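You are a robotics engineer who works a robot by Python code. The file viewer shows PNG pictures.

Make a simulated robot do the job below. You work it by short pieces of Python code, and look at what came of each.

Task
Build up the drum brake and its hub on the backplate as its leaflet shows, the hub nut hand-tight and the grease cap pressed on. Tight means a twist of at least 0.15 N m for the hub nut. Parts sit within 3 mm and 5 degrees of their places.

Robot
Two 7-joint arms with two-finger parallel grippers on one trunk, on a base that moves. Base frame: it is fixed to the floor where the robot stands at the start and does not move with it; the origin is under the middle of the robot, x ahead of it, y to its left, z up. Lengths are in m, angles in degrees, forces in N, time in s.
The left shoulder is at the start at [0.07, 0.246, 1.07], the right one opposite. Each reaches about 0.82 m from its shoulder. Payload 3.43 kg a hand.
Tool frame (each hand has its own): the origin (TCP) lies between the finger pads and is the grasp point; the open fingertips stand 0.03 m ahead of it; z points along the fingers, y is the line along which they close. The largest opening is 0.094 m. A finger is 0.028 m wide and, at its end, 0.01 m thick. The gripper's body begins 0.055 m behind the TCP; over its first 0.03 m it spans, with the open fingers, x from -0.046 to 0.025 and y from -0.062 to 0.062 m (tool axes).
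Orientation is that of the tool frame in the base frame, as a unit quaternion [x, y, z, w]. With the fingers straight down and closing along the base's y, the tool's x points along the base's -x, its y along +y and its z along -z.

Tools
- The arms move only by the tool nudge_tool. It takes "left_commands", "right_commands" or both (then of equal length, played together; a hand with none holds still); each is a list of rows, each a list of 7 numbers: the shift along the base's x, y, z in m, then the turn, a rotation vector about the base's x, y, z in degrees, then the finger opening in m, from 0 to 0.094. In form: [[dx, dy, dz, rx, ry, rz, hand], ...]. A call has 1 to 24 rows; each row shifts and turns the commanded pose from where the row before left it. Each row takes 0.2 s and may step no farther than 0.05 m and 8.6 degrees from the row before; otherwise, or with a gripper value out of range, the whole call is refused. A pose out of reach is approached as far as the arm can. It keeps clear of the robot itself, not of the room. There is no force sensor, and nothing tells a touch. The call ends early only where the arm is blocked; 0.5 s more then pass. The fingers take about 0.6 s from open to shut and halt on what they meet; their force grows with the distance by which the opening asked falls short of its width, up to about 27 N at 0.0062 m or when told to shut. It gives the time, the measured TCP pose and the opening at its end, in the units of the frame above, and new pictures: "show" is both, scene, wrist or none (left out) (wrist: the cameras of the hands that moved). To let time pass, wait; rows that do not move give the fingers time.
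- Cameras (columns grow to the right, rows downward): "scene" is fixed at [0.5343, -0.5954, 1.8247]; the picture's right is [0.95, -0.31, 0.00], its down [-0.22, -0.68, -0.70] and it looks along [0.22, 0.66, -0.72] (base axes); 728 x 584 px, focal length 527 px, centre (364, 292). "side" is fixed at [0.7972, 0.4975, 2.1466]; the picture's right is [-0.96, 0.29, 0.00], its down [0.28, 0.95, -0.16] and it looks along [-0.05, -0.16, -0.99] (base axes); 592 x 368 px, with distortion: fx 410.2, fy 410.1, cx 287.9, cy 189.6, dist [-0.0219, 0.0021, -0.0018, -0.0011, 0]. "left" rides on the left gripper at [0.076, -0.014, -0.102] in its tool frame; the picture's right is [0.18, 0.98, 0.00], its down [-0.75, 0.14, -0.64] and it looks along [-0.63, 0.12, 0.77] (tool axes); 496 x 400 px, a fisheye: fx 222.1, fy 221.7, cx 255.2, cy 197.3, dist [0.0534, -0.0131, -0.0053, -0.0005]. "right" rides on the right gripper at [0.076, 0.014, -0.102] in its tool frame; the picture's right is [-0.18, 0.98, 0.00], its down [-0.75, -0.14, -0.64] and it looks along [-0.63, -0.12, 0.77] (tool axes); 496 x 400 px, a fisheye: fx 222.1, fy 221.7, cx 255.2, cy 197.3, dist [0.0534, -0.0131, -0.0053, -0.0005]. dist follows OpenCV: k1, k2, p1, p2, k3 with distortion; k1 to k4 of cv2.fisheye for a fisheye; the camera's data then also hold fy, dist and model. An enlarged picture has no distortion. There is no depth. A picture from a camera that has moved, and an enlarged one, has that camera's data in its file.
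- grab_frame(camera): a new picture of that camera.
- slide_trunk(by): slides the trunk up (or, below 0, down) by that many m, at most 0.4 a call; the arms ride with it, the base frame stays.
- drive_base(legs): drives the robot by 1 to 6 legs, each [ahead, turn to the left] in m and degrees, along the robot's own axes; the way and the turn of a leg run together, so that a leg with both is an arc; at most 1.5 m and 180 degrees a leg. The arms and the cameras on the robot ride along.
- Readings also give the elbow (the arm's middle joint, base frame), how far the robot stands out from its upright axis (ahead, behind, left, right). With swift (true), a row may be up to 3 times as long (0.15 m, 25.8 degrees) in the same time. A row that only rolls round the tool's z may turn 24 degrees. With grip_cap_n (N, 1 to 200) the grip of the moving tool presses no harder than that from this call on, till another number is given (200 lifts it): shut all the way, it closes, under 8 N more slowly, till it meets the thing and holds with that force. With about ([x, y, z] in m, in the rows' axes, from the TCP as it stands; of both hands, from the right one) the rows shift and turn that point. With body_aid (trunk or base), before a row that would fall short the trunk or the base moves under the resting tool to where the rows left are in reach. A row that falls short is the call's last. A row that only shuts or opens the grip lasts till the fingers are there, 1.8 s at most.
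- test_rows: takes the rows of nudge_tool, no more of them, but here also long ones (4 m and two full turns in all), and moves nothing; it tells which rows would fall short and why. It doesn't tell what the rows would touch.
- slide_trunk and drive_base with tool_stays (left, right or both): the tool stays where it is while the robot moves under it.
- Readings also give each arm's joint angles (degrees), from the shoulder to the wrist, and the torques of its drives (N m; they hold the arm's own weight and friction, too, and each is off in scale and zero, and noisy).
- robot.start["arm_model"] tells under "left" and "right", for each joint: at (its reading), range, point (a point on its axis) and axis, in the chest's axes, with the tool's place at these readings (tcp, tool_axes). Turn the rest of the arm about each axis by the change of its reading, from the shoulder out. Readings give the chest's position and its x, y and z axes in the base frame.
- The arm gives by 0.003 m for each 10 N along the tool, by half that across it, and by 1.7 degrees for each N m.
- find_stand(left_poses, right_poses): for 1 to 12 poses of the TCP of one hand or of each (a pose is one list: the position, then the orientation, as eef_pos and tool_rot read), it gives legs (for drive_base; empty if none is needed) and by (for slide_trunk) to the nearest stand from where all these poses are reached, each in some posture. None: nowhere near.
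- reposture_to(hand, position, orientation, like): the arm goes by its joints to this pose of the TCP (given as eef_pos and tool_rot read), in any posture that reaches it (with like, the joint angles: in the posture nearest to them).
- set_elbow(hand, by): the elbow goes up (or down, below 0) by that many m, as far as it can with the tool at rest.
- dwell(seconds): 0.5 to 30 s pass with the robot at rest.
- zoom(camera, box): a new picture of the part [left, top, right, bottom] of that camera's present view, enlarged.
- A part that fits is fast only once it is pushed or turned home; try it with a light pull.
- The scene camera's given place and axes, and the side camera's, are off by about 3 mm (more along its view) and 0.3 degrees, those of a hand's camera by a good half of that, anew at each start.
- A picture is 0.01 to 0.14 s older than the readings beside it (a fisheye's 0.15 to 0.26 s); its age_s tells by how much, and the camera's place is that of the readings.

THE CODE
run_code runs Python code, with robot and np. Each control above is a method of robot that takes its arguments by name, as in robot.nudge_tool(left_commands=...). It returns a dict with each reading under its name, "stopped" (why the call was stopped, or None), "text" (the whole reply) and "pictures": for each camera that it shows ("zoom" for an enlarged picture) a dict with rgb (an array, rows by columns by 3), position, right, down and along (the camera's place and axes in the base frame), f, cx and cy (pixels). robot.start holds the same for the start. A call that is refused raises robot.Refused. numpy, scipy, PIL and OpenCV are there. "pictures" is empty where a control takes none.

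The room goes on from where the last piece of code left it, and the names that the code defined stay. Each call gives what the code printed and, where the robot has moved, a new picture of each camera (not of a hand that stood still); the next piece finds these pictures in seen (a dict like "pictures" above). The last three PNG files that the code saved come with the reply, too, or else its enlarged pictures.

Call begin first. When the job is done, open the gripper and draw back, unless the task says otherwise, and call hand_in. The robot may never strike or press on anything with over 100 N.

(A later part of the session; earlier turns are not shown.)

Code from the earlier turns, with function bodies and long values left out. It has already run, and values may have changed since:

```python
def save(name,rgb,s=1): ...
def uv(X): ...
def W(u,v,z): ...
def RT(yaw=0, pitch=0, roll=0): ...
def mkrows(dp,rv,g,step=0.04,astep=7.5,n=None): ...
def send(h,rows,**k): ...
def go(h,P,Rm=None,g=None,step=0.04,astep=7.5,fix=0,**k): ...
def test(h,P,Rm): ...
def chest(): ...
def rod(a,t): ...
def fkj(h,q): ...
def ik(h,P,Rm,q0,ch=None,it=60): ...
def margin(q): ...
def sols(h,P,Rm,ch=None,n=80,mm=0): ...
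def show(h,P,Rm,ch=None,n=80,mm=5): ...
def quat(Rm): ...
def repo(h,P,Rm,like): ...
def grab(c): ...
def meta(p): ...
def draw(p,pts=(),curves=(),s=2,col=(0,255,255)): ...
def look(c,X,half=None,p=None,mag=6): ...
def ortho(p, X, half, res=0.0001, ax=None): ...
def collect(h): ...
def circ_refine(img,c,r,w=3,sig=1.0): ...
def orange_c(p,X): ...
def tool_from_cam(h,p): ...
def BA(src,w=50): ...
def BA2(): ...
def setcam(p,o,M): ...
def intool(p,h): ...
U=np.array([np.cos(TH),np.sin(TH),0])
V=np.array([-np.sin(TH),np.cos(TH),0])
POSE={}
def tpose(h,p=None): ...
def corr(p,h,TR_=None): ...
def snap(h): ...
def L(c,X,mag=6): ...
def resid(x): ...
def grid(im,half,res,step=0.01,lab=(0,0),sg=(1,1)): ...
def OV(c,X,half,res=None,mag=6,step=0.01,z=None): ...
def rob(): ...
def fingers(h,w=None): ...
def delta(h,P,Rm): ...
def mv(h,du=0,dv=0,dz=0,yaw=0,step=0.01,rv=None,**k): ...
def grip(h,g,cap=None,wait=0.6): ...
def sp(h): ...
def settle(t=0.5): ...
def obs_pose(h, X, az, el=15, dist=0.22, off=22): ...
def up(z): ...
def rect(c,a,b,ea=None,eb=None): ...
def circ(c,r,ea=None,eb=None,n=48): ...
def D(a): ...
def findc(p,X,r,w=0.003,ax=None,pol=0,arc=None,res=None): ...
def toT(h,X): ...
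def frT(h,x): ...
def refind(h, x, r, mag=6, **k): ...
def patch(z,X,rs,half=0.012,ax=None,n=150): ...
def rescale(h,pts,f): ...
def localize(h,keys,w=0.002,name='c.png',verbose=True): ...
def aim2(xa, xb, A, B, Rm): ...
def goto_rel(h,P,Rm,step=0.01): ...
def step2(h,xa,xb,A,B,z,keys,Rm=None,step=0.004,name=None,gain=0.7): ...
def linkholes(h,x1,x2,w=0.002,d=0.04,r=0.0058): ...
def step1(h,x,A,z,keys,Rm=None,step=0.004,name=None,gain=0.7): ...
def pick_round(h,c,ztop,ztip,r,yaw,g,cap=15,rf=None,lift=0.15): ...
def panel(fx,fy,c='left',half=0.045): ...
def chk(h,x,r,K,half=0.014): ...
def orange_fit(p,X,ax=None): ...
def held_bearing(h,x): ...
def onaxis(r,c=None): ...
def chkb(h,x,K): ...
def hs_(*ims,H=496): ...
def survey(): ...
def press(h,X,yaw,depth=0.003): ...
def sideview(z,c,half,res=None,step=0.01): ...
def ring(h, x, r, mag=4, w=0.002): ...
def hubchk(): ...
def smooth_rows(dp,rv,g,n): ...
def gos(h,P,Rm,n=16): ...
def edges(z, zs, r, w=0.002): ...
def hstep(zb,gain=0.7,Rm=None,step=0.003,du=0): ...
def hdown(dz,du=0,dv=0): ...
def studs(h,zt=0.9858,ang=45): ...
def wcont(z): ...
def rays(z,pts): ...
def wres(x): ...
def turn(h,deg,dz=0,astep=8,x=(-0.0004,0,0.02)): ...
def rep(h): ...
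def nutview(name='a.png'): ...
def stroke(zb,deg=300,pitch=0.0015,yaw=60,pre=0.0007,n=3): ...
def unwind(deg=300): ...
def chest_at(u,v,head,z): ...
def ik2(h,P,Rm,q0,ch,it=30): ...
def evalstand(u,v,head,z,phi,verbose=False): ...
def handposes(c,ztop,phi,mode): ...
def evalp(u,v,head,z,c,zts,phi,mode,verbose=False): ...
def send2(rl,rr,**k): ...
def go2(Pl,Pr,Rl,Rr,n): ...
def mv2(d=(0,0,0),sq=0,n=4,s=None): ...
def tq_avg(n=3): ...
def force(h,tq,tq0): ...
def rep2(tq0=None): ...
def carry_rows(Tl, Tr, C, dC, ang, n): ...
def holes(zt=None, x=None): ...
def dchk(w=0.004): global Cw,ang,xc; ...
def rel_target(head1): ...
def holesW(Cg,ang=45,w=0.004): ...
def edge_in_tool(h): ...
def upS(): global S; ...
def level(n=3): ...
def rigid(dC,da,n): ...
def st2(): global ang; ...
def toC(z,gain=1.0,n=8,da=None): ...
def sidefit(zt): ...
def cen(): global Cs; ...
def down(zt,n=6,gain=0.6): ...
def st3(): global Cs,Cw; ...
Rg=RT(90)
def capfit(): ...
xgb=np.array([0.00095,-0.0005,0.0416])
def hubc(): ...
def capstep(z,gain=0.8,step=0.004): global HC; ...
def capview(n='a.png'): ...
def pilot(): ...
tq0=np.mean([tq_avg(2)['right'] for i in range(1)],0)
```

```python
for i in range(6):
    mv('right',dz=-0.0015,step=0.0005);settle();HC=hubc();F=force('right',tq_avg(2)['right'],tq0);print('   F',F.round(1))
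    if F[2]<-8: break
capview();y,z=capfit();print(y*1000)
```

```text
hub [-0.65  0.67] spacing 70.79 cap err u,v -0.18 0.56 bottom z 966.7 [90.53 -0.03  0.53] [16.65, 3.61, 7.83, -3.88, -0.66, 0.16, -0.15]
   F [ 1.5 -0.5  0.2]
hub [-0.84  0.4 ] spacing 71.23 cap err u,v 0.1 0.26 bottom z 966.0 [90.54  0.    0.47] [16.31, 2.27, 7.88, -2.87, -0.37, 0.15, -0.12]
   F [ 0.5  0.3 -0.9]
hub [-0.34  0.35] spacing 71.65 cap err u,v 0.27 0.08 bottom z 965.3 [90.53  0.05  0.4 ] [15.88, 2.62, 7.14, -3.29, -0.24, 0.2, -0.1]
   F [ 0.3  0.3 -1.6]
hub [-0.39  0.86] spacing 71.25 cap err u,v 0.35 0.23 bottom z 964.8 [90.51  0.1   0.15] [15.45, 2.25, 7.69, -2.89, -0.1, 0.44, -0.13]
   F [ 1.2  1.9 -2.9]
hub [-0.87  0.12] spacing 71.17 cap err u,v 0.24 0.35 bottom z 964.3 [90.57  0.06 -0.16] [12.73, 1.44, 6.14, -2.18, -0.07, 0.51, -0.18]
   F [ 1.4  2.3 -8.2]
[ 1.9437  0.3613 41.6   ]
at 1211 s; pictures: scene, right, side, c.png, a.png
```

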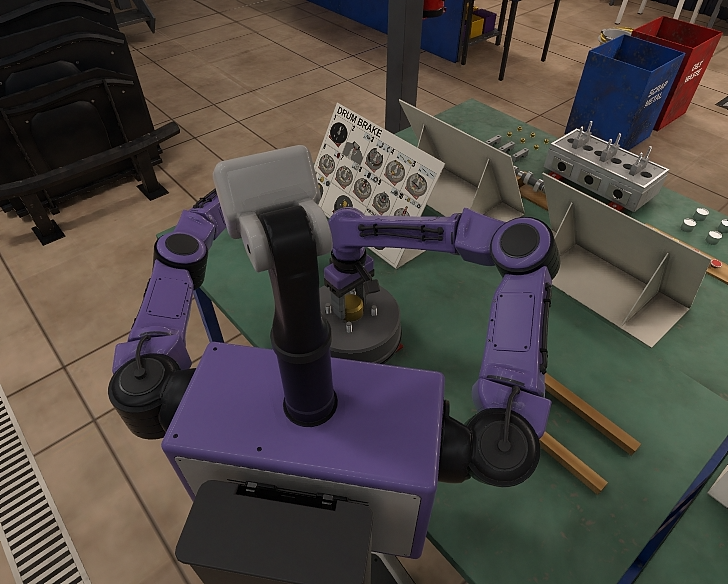

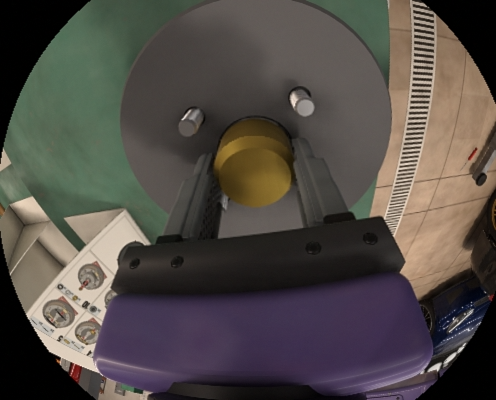

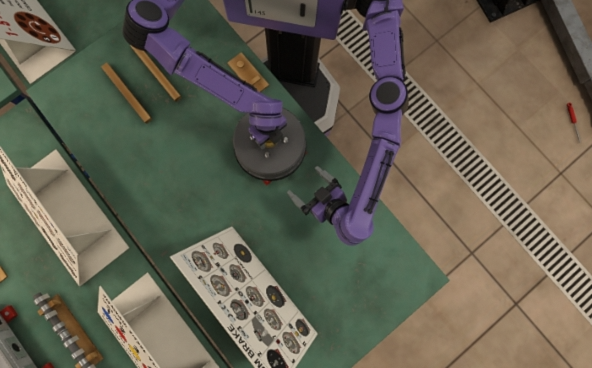

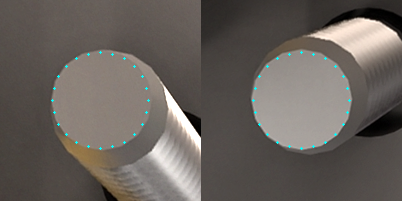

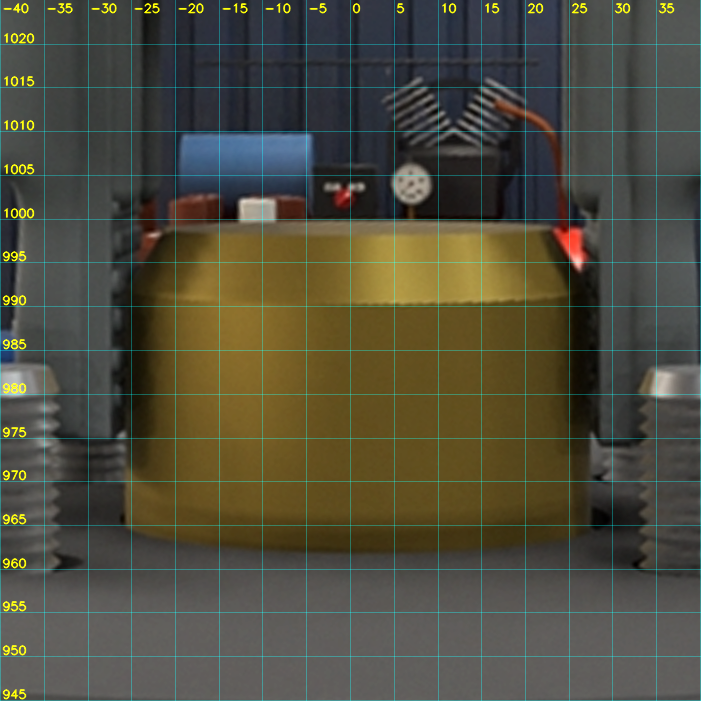

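```python
mv('right',dz=0.0015,step=0.0005);grip('right',0.066);mv('right',dz=0.04,step=0.008);grip('right',0.006,cap=200)
go('right',np.r_[HC[:2],0.9995+0.0302+0.003],Rg,step=0.004);settle();sp('right');tq0=tq_avg(3)['right'];a=capview()
T=POSE['right'][0];mv('right',dz=-(T[2]-1.0297)-0.003,step=0.001);settle();sp('right');print(force('right',tq_avg(2)['right'],tq0).round(1))
for i in range(4):
    mv('right',dz=-0.003,step=0.001);settle();sp('right');F=force('right',tq_avg(2)['right'],tq0);print(F.round(1))
    if F[2]<-22: break
b=capview();save('a.png',np.hstack([a,b]))
```

```text
right width 0.0664
right width 0.0061
right uvz [  -1.4    1.1 1033.3] ypr [90.06 -0.31  0.17] w 0.0061 q [119  11  68  92 -34 -89  48] tq [15.74, 3.54, 7.29, -3.42, -0.26, -0.04, -0.19]
right uvz [  -1.3    0.4 1029.5] ypr [89.99 -0.16  0.21] w 0.006 q [117  11  69  92 -36 -90  49] tq [14.37, 2.51, 6.06, -2.81, -0.24, 0.03, -0.08]
[-0.4  0.3 -4.8]
right uvz [  -1.3    0.1 1028.6] ypr [89.94 -0.    0.09] w 0.006 q [117  11  69  93 -36 -89  48] tq [12.07, 1.67, 3.7, -1.36, -0.23, -0.11, -0.15]
[ -0.6   0.  -11.2]
right uvz [  -1.4   -0.  1028.5] ypr [89.94  0.1  -0.  ] w 0.006 q [117  11  68  93 -37 -89  48] tq [9.45, 0.5, 1.71, -0.02, -0.11, -0.07, -0.16]
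[ -1.8   0.3 -17.4]
right uvz [  -1.1   -0.2 1029.1] ypr [90.02  0.23 -0.  ] w 0.006 q [117  11  68  92 -37 -89  48] tq [6.36, -0.34, 0.56, 0.37, -0.06, 0.03, -0.2]
[ -0.7   1.  -23.3]
at 1226 s; pictures: scene, right, side, a.png
```

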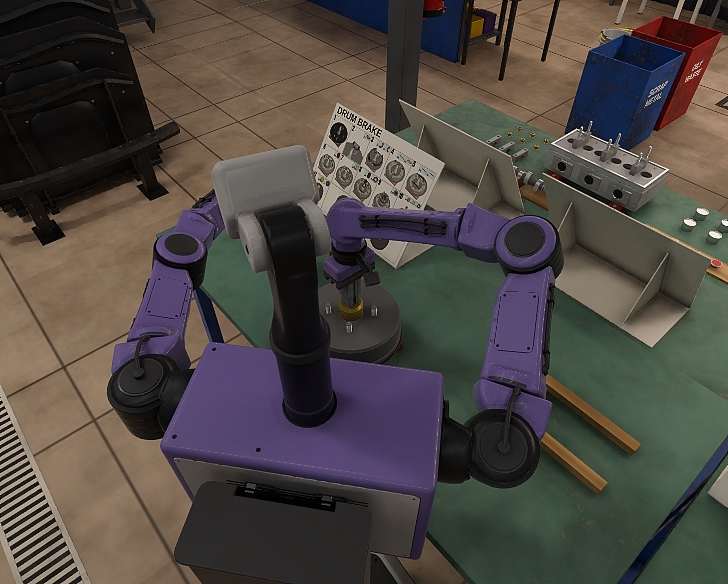

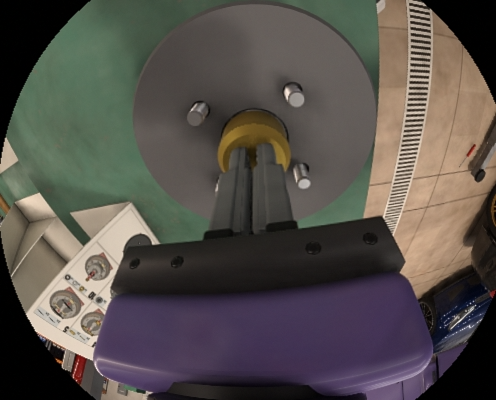

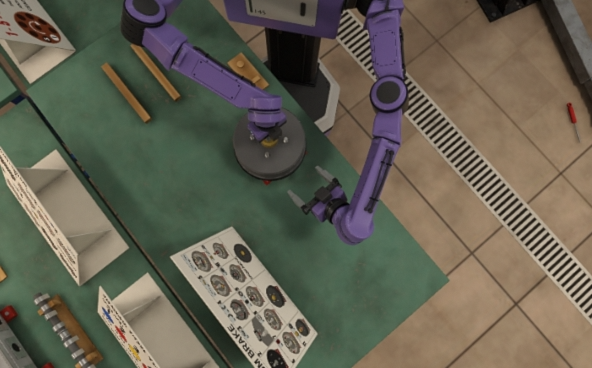

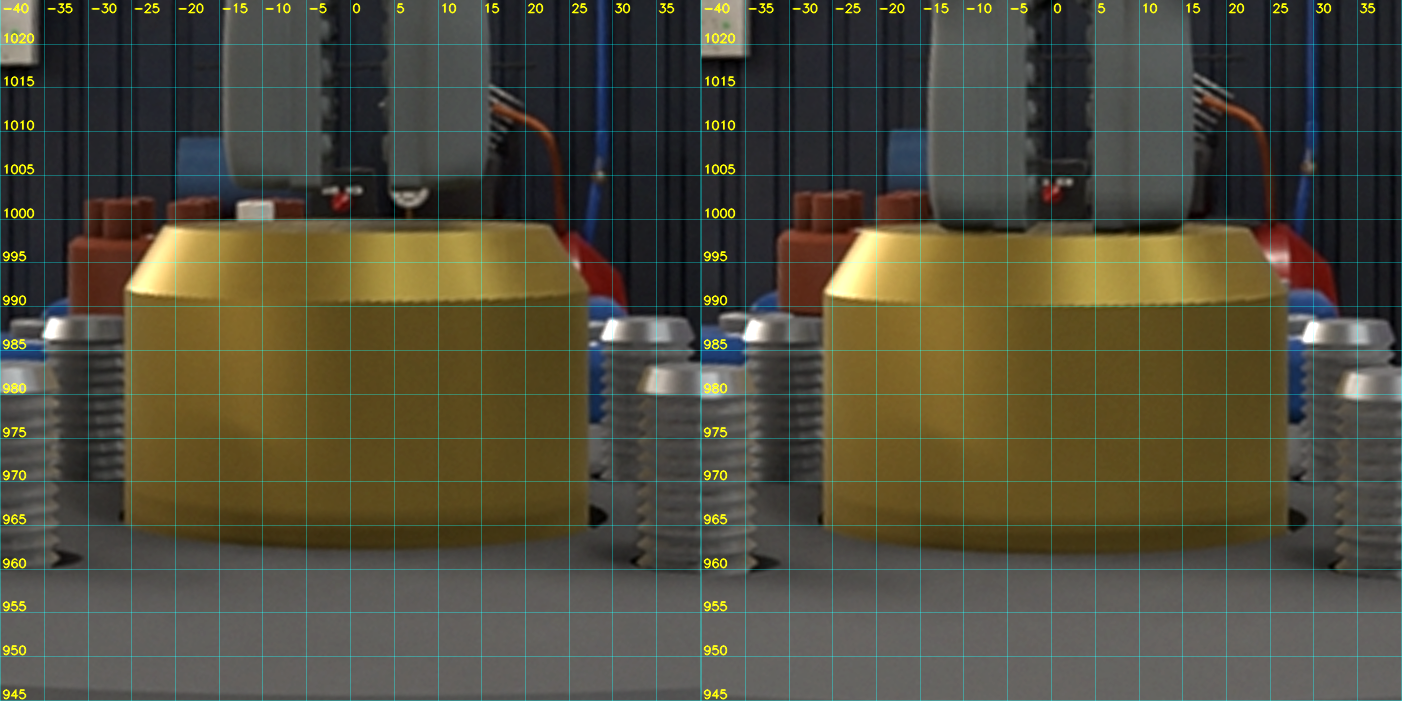

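```python
settle();sp('right');print(force('right',tq_avg(2)['right'],tq0).round(1))
mv('right',dz=0.016,step=0.002);mv('right',dz=0.012,step=0.006);settle();sp('right');print(force('right',tq_avg(2)['right'],tq0).round(1))
HC=hubc();a=capview()
```

```text
right uvz [  -1.1   -0.2 1029.1] ypr [90.02  0.2  -0.02] w 0.006 q [117  11  68  92 -37 -89  48] tq [7.02, -0.16, -0.01, 0.94, -0.06, 0.11, -0.12]
[ -0.9   0.8 -23.9]
right uvz [  -0.5    0.4 1045.7] ypr [90.04 -0.33  0.23] w 0.0061 q [120  11  69  92 -33 -91  48] tq [15.71, 2.71, 7.35, -3.39, -0.28, 0.06, -0.14]
[-0.2  0.3 -0.9]
hub [ 0.2  -0.88] spacing 70.43 cap err u,v -0.39 0.07 bottom z 1004.0 [90.04 -0.34  0.23] [15.53, 3.15, 7.3, -3.06, -0.28, 0.02, -0.13]
at 1231 s; pictures: scene, right, side, c.png, a.png
```

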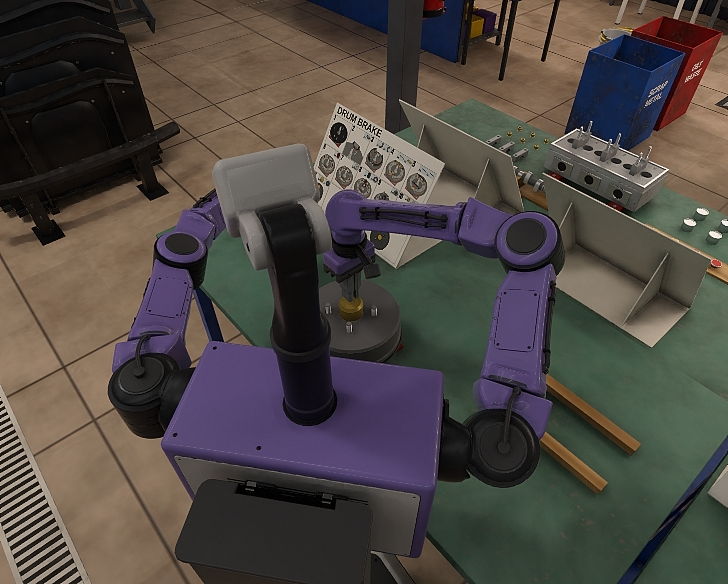

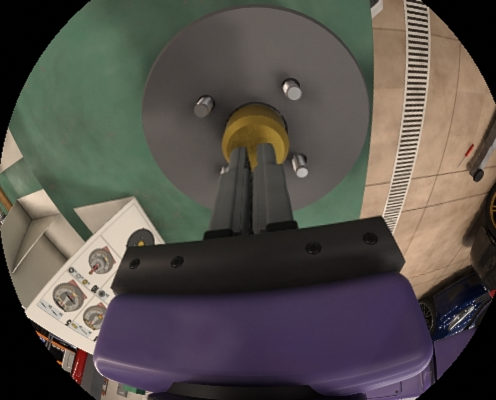

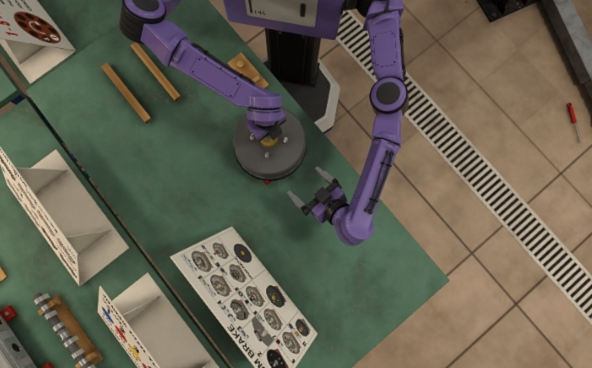

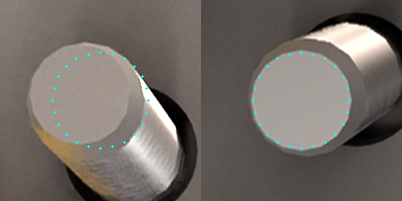

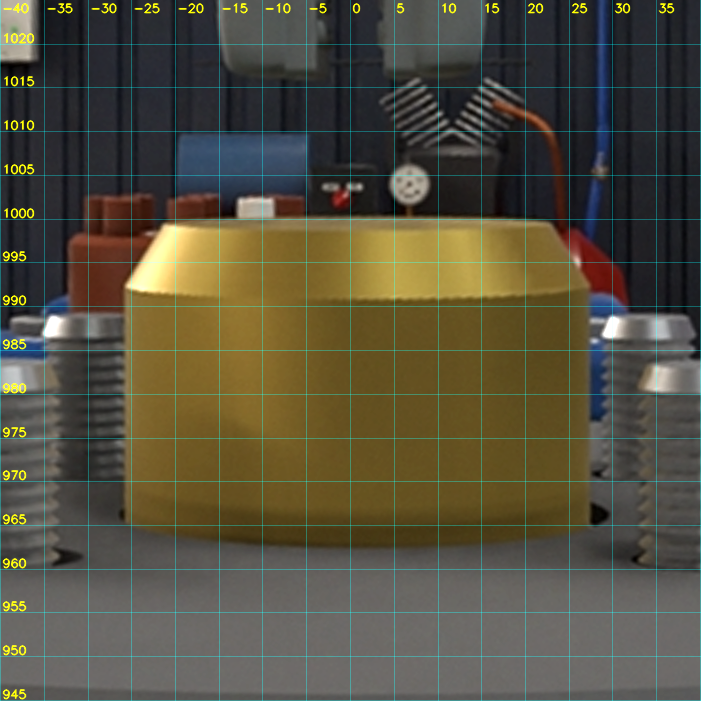

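```python
grip('right',0.064)
go('right',W(-0.0005,0.0003,1.012),Rg,step=0.008);settle();go('right',W(-0.0008,0.0003,1.006),Rg,step=0.003);settle();sp('right')
y,r,z=ring('right',toT('right',W(-0.0004,0,0.9995)),0.022,mag=3);print(y*1000,r*1000)
T,Rt=POSE['right'];goto_rel('right',T+Rt[:,1]*(y[1]+0.0005),None,0.001);settle()
tq0=tq_avg(3)['right']
grip('right',0.0,cap=1.5,wait=1.5);sp('right');a=capview()
for i in range(3):
    mv('right',dz=0.0015,step=0.0005);settle();sp('right');print(force('right',tq_avg(2)['right'],tq0).round(1))
b=capview();save('a.png',np.hstack([a,b]))
```

```text
right width 0.0639
right uvz [  -1.4   -0.2 1007.4] ypr [89.98 -0.03 -0.09] w 0.0639 q [116  11  67  93 -39 -86  48] tq [16.29, 3.19, 7.07, -3.06, -0.32, -0.06, -0.14]
[-0.3299 -0.527   7.9393] 21.916707207139932
right width 0.0518
right uvz [  -1.2   -0.4 1007.1] ypr [89.97 -0.03 -0.07] w 0.0518 q [116  11  67  94 -39 -86  48] tq [15.81, 3.39, 7.62, -3.09, -0.34, -0.24, -0.08]
right uvz [  -0.9   -0.4 1008.1] ypr [89.99  0.02  0.05] w 0.052 q [117  11  67  93 -39 -86  48] tq [17.68, 3.52, 8.32, -4.06, -0.46, -0.06, -0.16]
[1.3 0.1 3.4]
right uvz [  -0.9    0.2 1010. ] ypr [89.88  0.03  0.01] w 0.052 q [117  11  67  93 -38 -86  48] tq [17.21, 2.67, 7.6, -3.75, -0.47, -0.05, -0.15]
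[1.8 0.  1.8]
right uvz [  -1.1    1.1 1012. ] ypr [89.87  0.01 -0.04] w 0.0518 q [117  11  67  93 -38 -86  48] tq [17.65, 3.41, 7.7, -3.87, -0.45, -0.01, -0.12]
[ 1.  -0.7  2.8]
at 1246 s; pictures: scene, right, side, a.png
```

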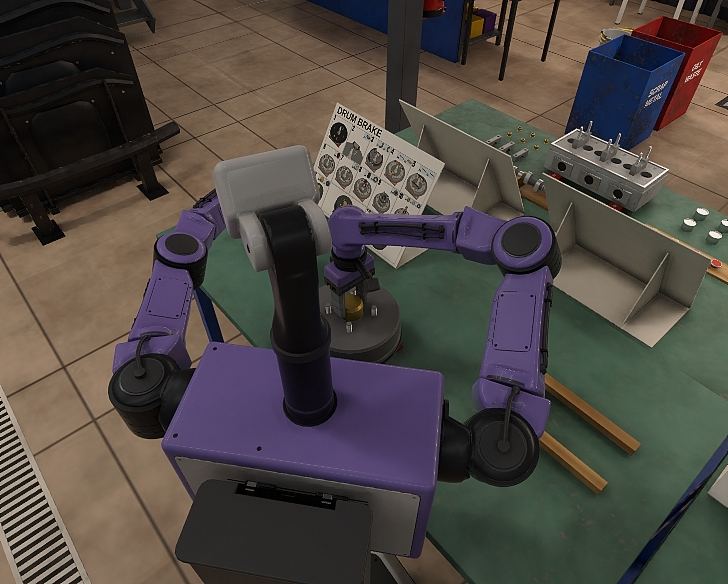

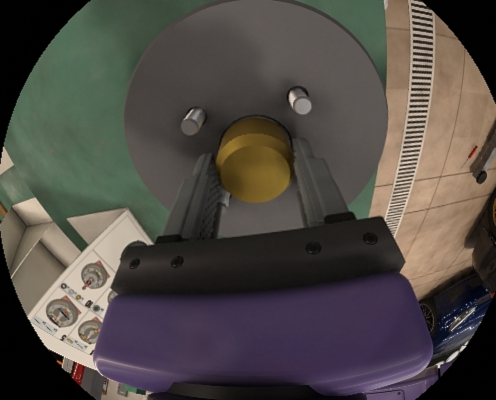

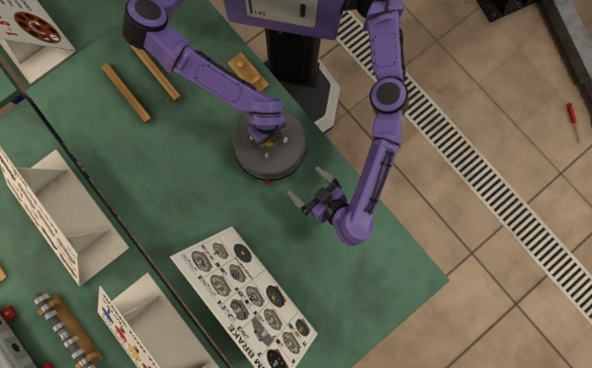

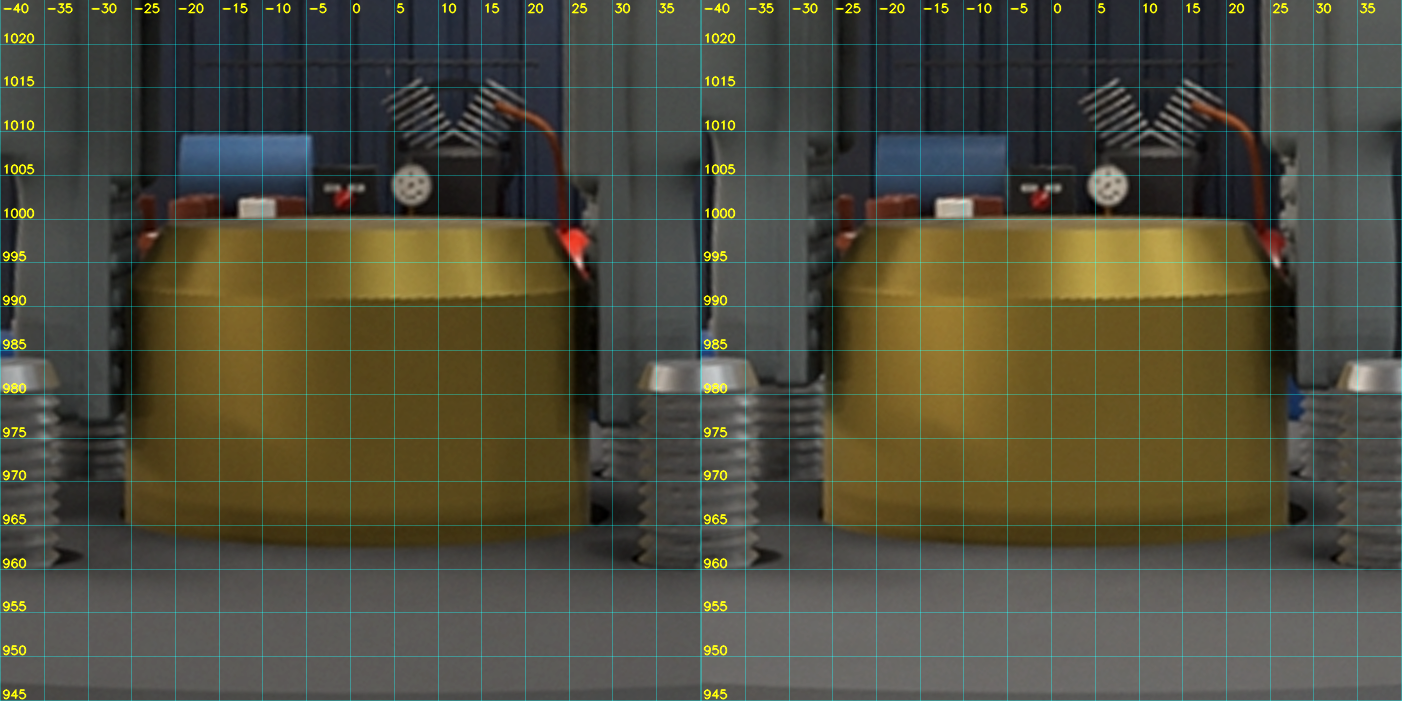

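```python
pull=tq_avg(4)['right']
grip('right',0.066,cap=200);empty=tq_avg(6)['right']
held=np.mean([[16.27,3.71,7.69,-3.59,-0.25,0.07,-0.16],[16.63,3.16,7.32,-3.68,-0.28,0.06,-0.16],[16.29,2.94,7.79,-3.35,-0.32,-0.01,-0.12],[15.97,2.88,7.72,-3.43,-0.25,0.06,-0.13]],0)
print('pull',force('right',pull,empty).round(1),'cap weight',force('right',held,empty).round(1),empty.round(2),pull.round(2))
capview();
```

```text
right width 0.0657
pull [ 0.7 -0.4  2.8] cap weight [0.8 0.1 0.7] [16.11  3.04  7.37 -3.16 -0.27  0.01 -0.15] [17.17  3.62  8.12 -3.88 -0.4  -0.06 -0.14]
at 1252 s; pictures: scene, right, side, a.png
```

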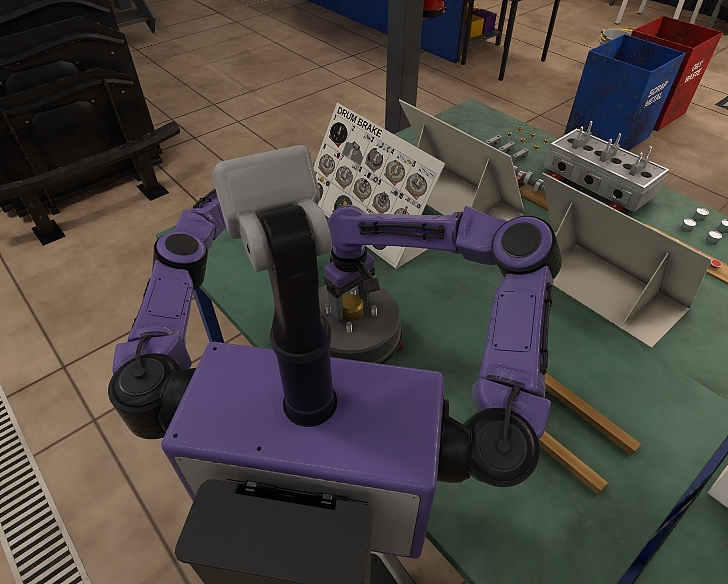

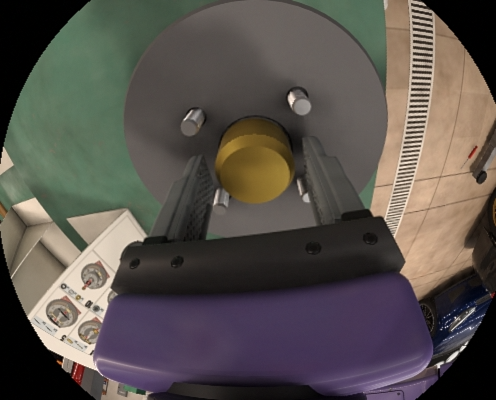

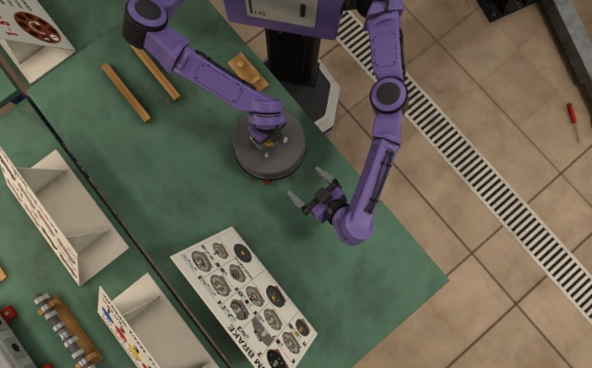

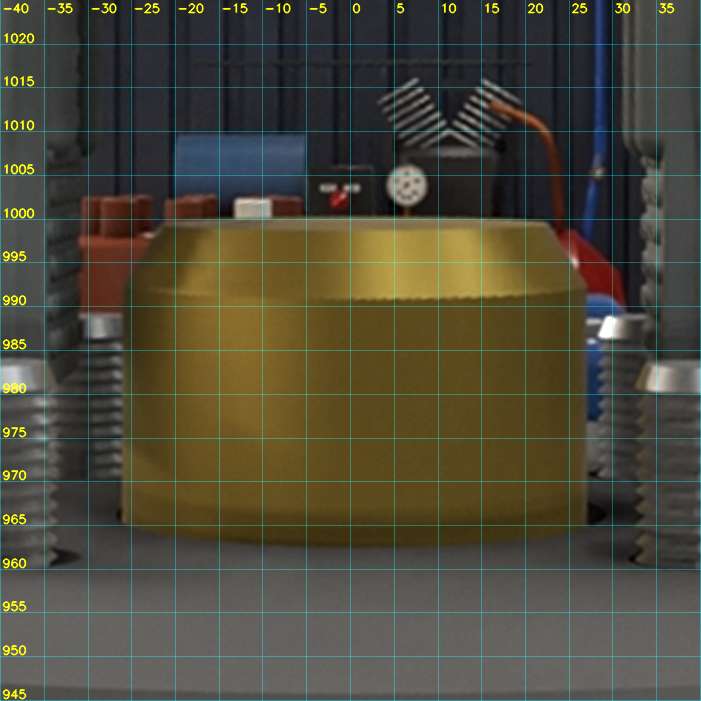

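```python
mv('right',dz=0.04,step=0.008);go('right',W(0,-0.02,1.13),Rg,step=0.03,g=0.094)
go('right',W(0.06,-0.26,1.15),RT(60),step=0.03)
go('left',W(-0.06,0.19,1.12),RT(-60,30),step=0.03);go('left',W(-0.20,0.14,1.15),RT(0,0),step=0.03);settle(2);sp('left');sp('right')
X=W(0,0,0.9657);z=L('side',X,5)
print('drum rim',(uv(findc(z,X,0.104,0.003,res=0.0003))*1000).round(1),'cap',(uv(findc(z,W(0,0,0.9995),0.022,0.003))*1000).round(1))
save('a.png',np.clip(draw(z,s=1.6)*1.3,0,255).astype(np.uint8))
save('b.png',OV('side',W(0.05,-0.2,0.86),0.42,mag=1.3,step=0.05))
save('c.png',draw(L('scene',W(0.33,0.33,0.98),3.5),s=1.6))
```

```text
left uvz [-198.5  137.7 1151.3] ypr [-0.13 -0.05 -0.02] w 0.0939 q [ 160   60   44  120  -19 -113   44] tq [8.84, -5.42, 6.11, -4.06, 0.06, -0.05, -0.03]
right uvz [  58.6 -259.5 1150.8] ypr [59.79 -0.41 -0.34] w 0.0937 q [ 154   62   57  130  -15 -115   79] tq [9.06, -3.69, 6.38, -3.84, -0.32, -0.01, -0.16]
drum rim [ -0.8  -1.  965.7] cap [  0.1   0.5 999.5]
at 1263 s; pictures: scene, right, left, side, a.png, b.png, c.png
```

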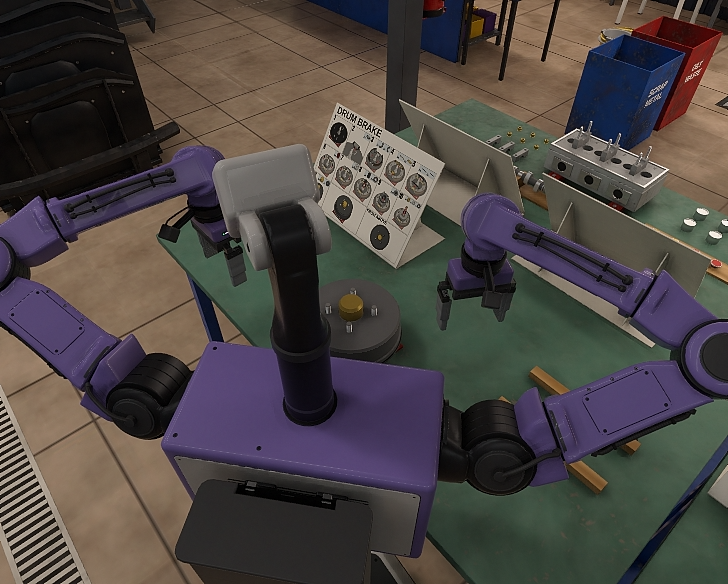

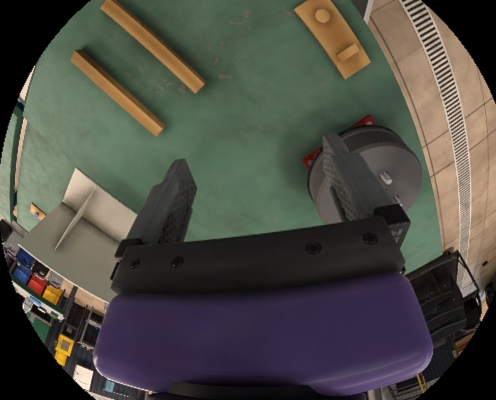

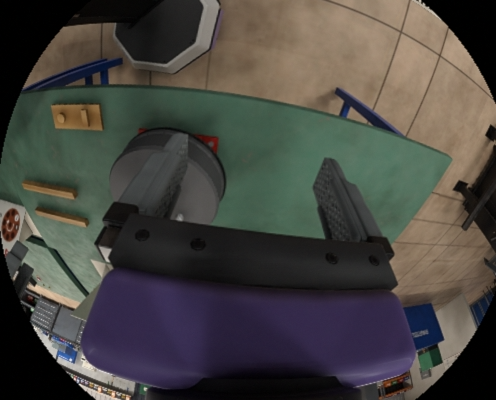

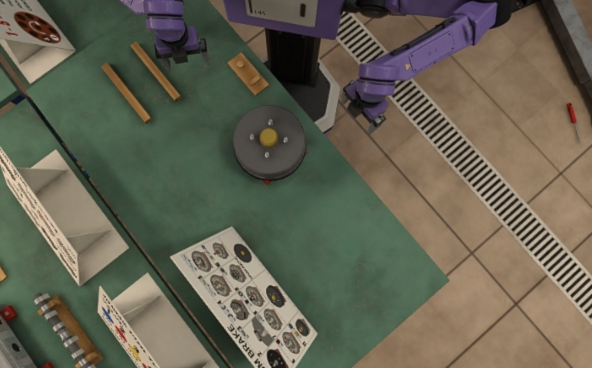

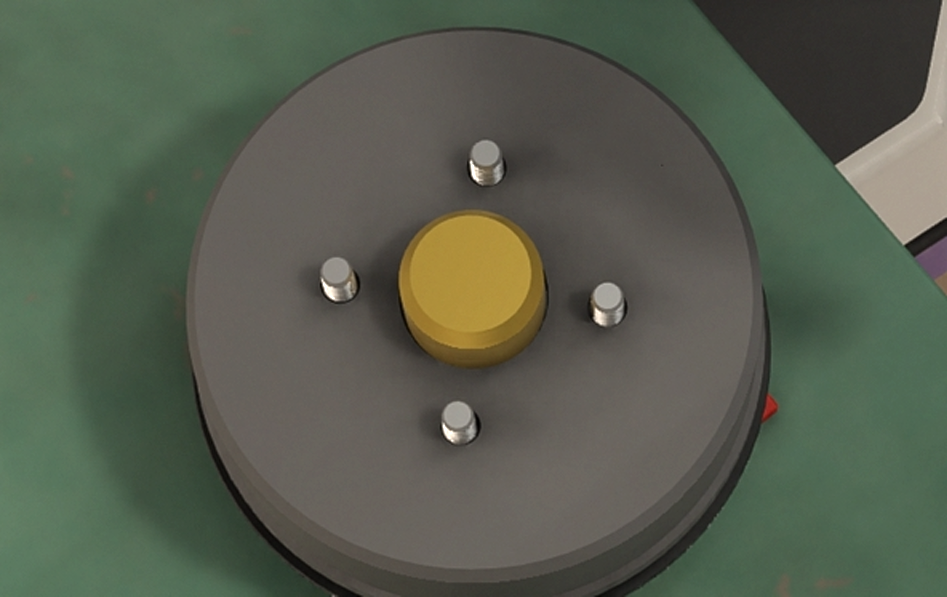

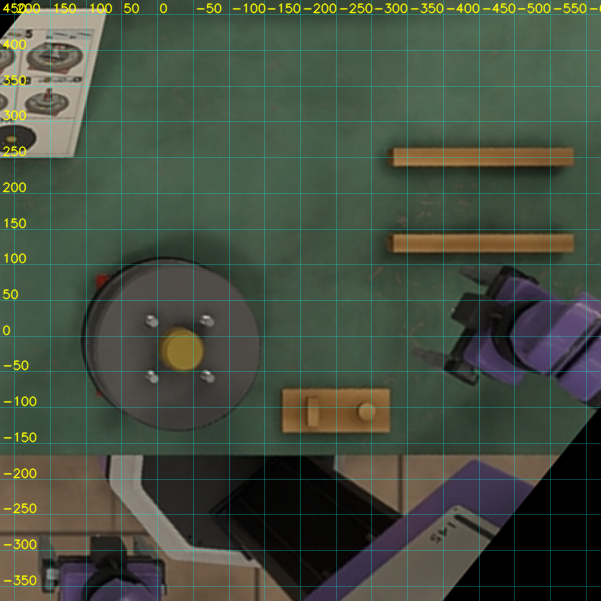

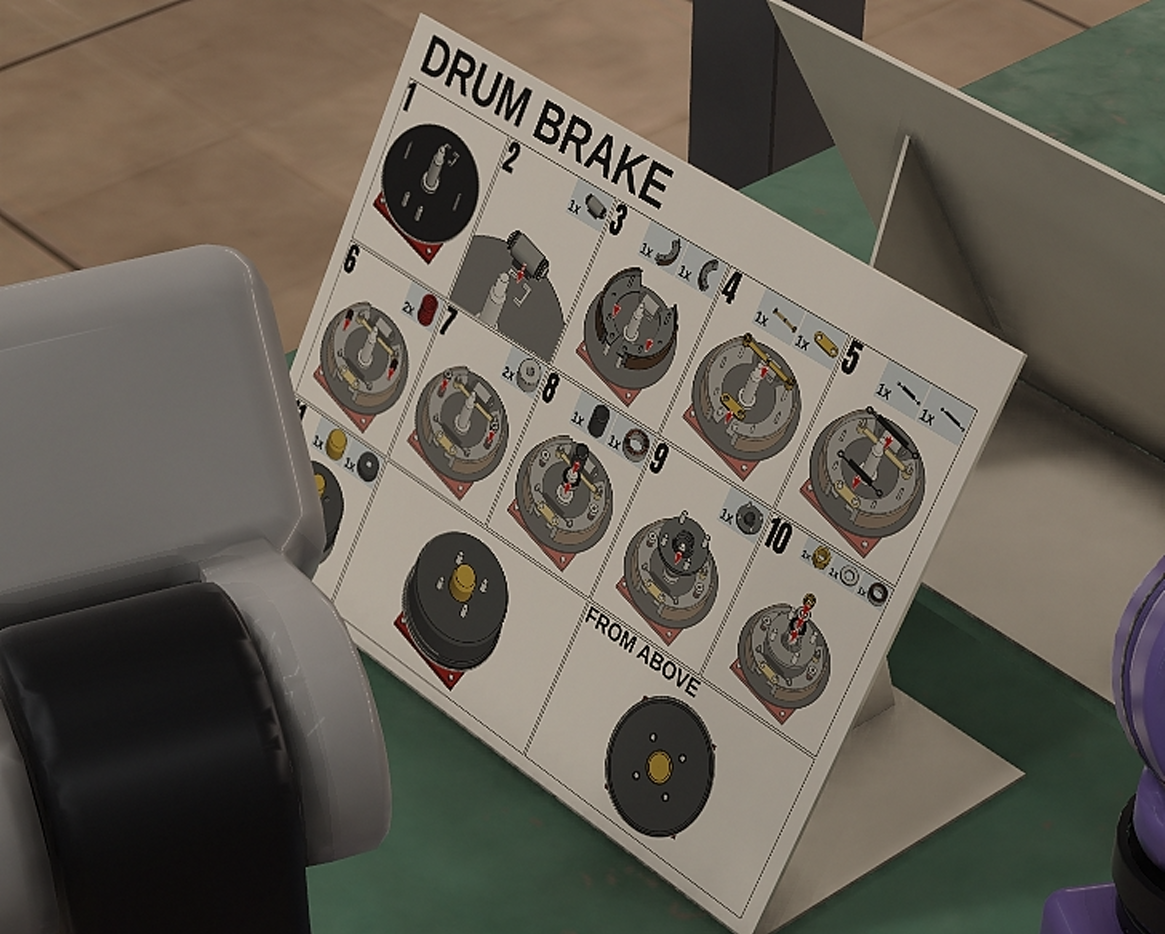

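Request:
hand_in()

```text
Handed in.
```

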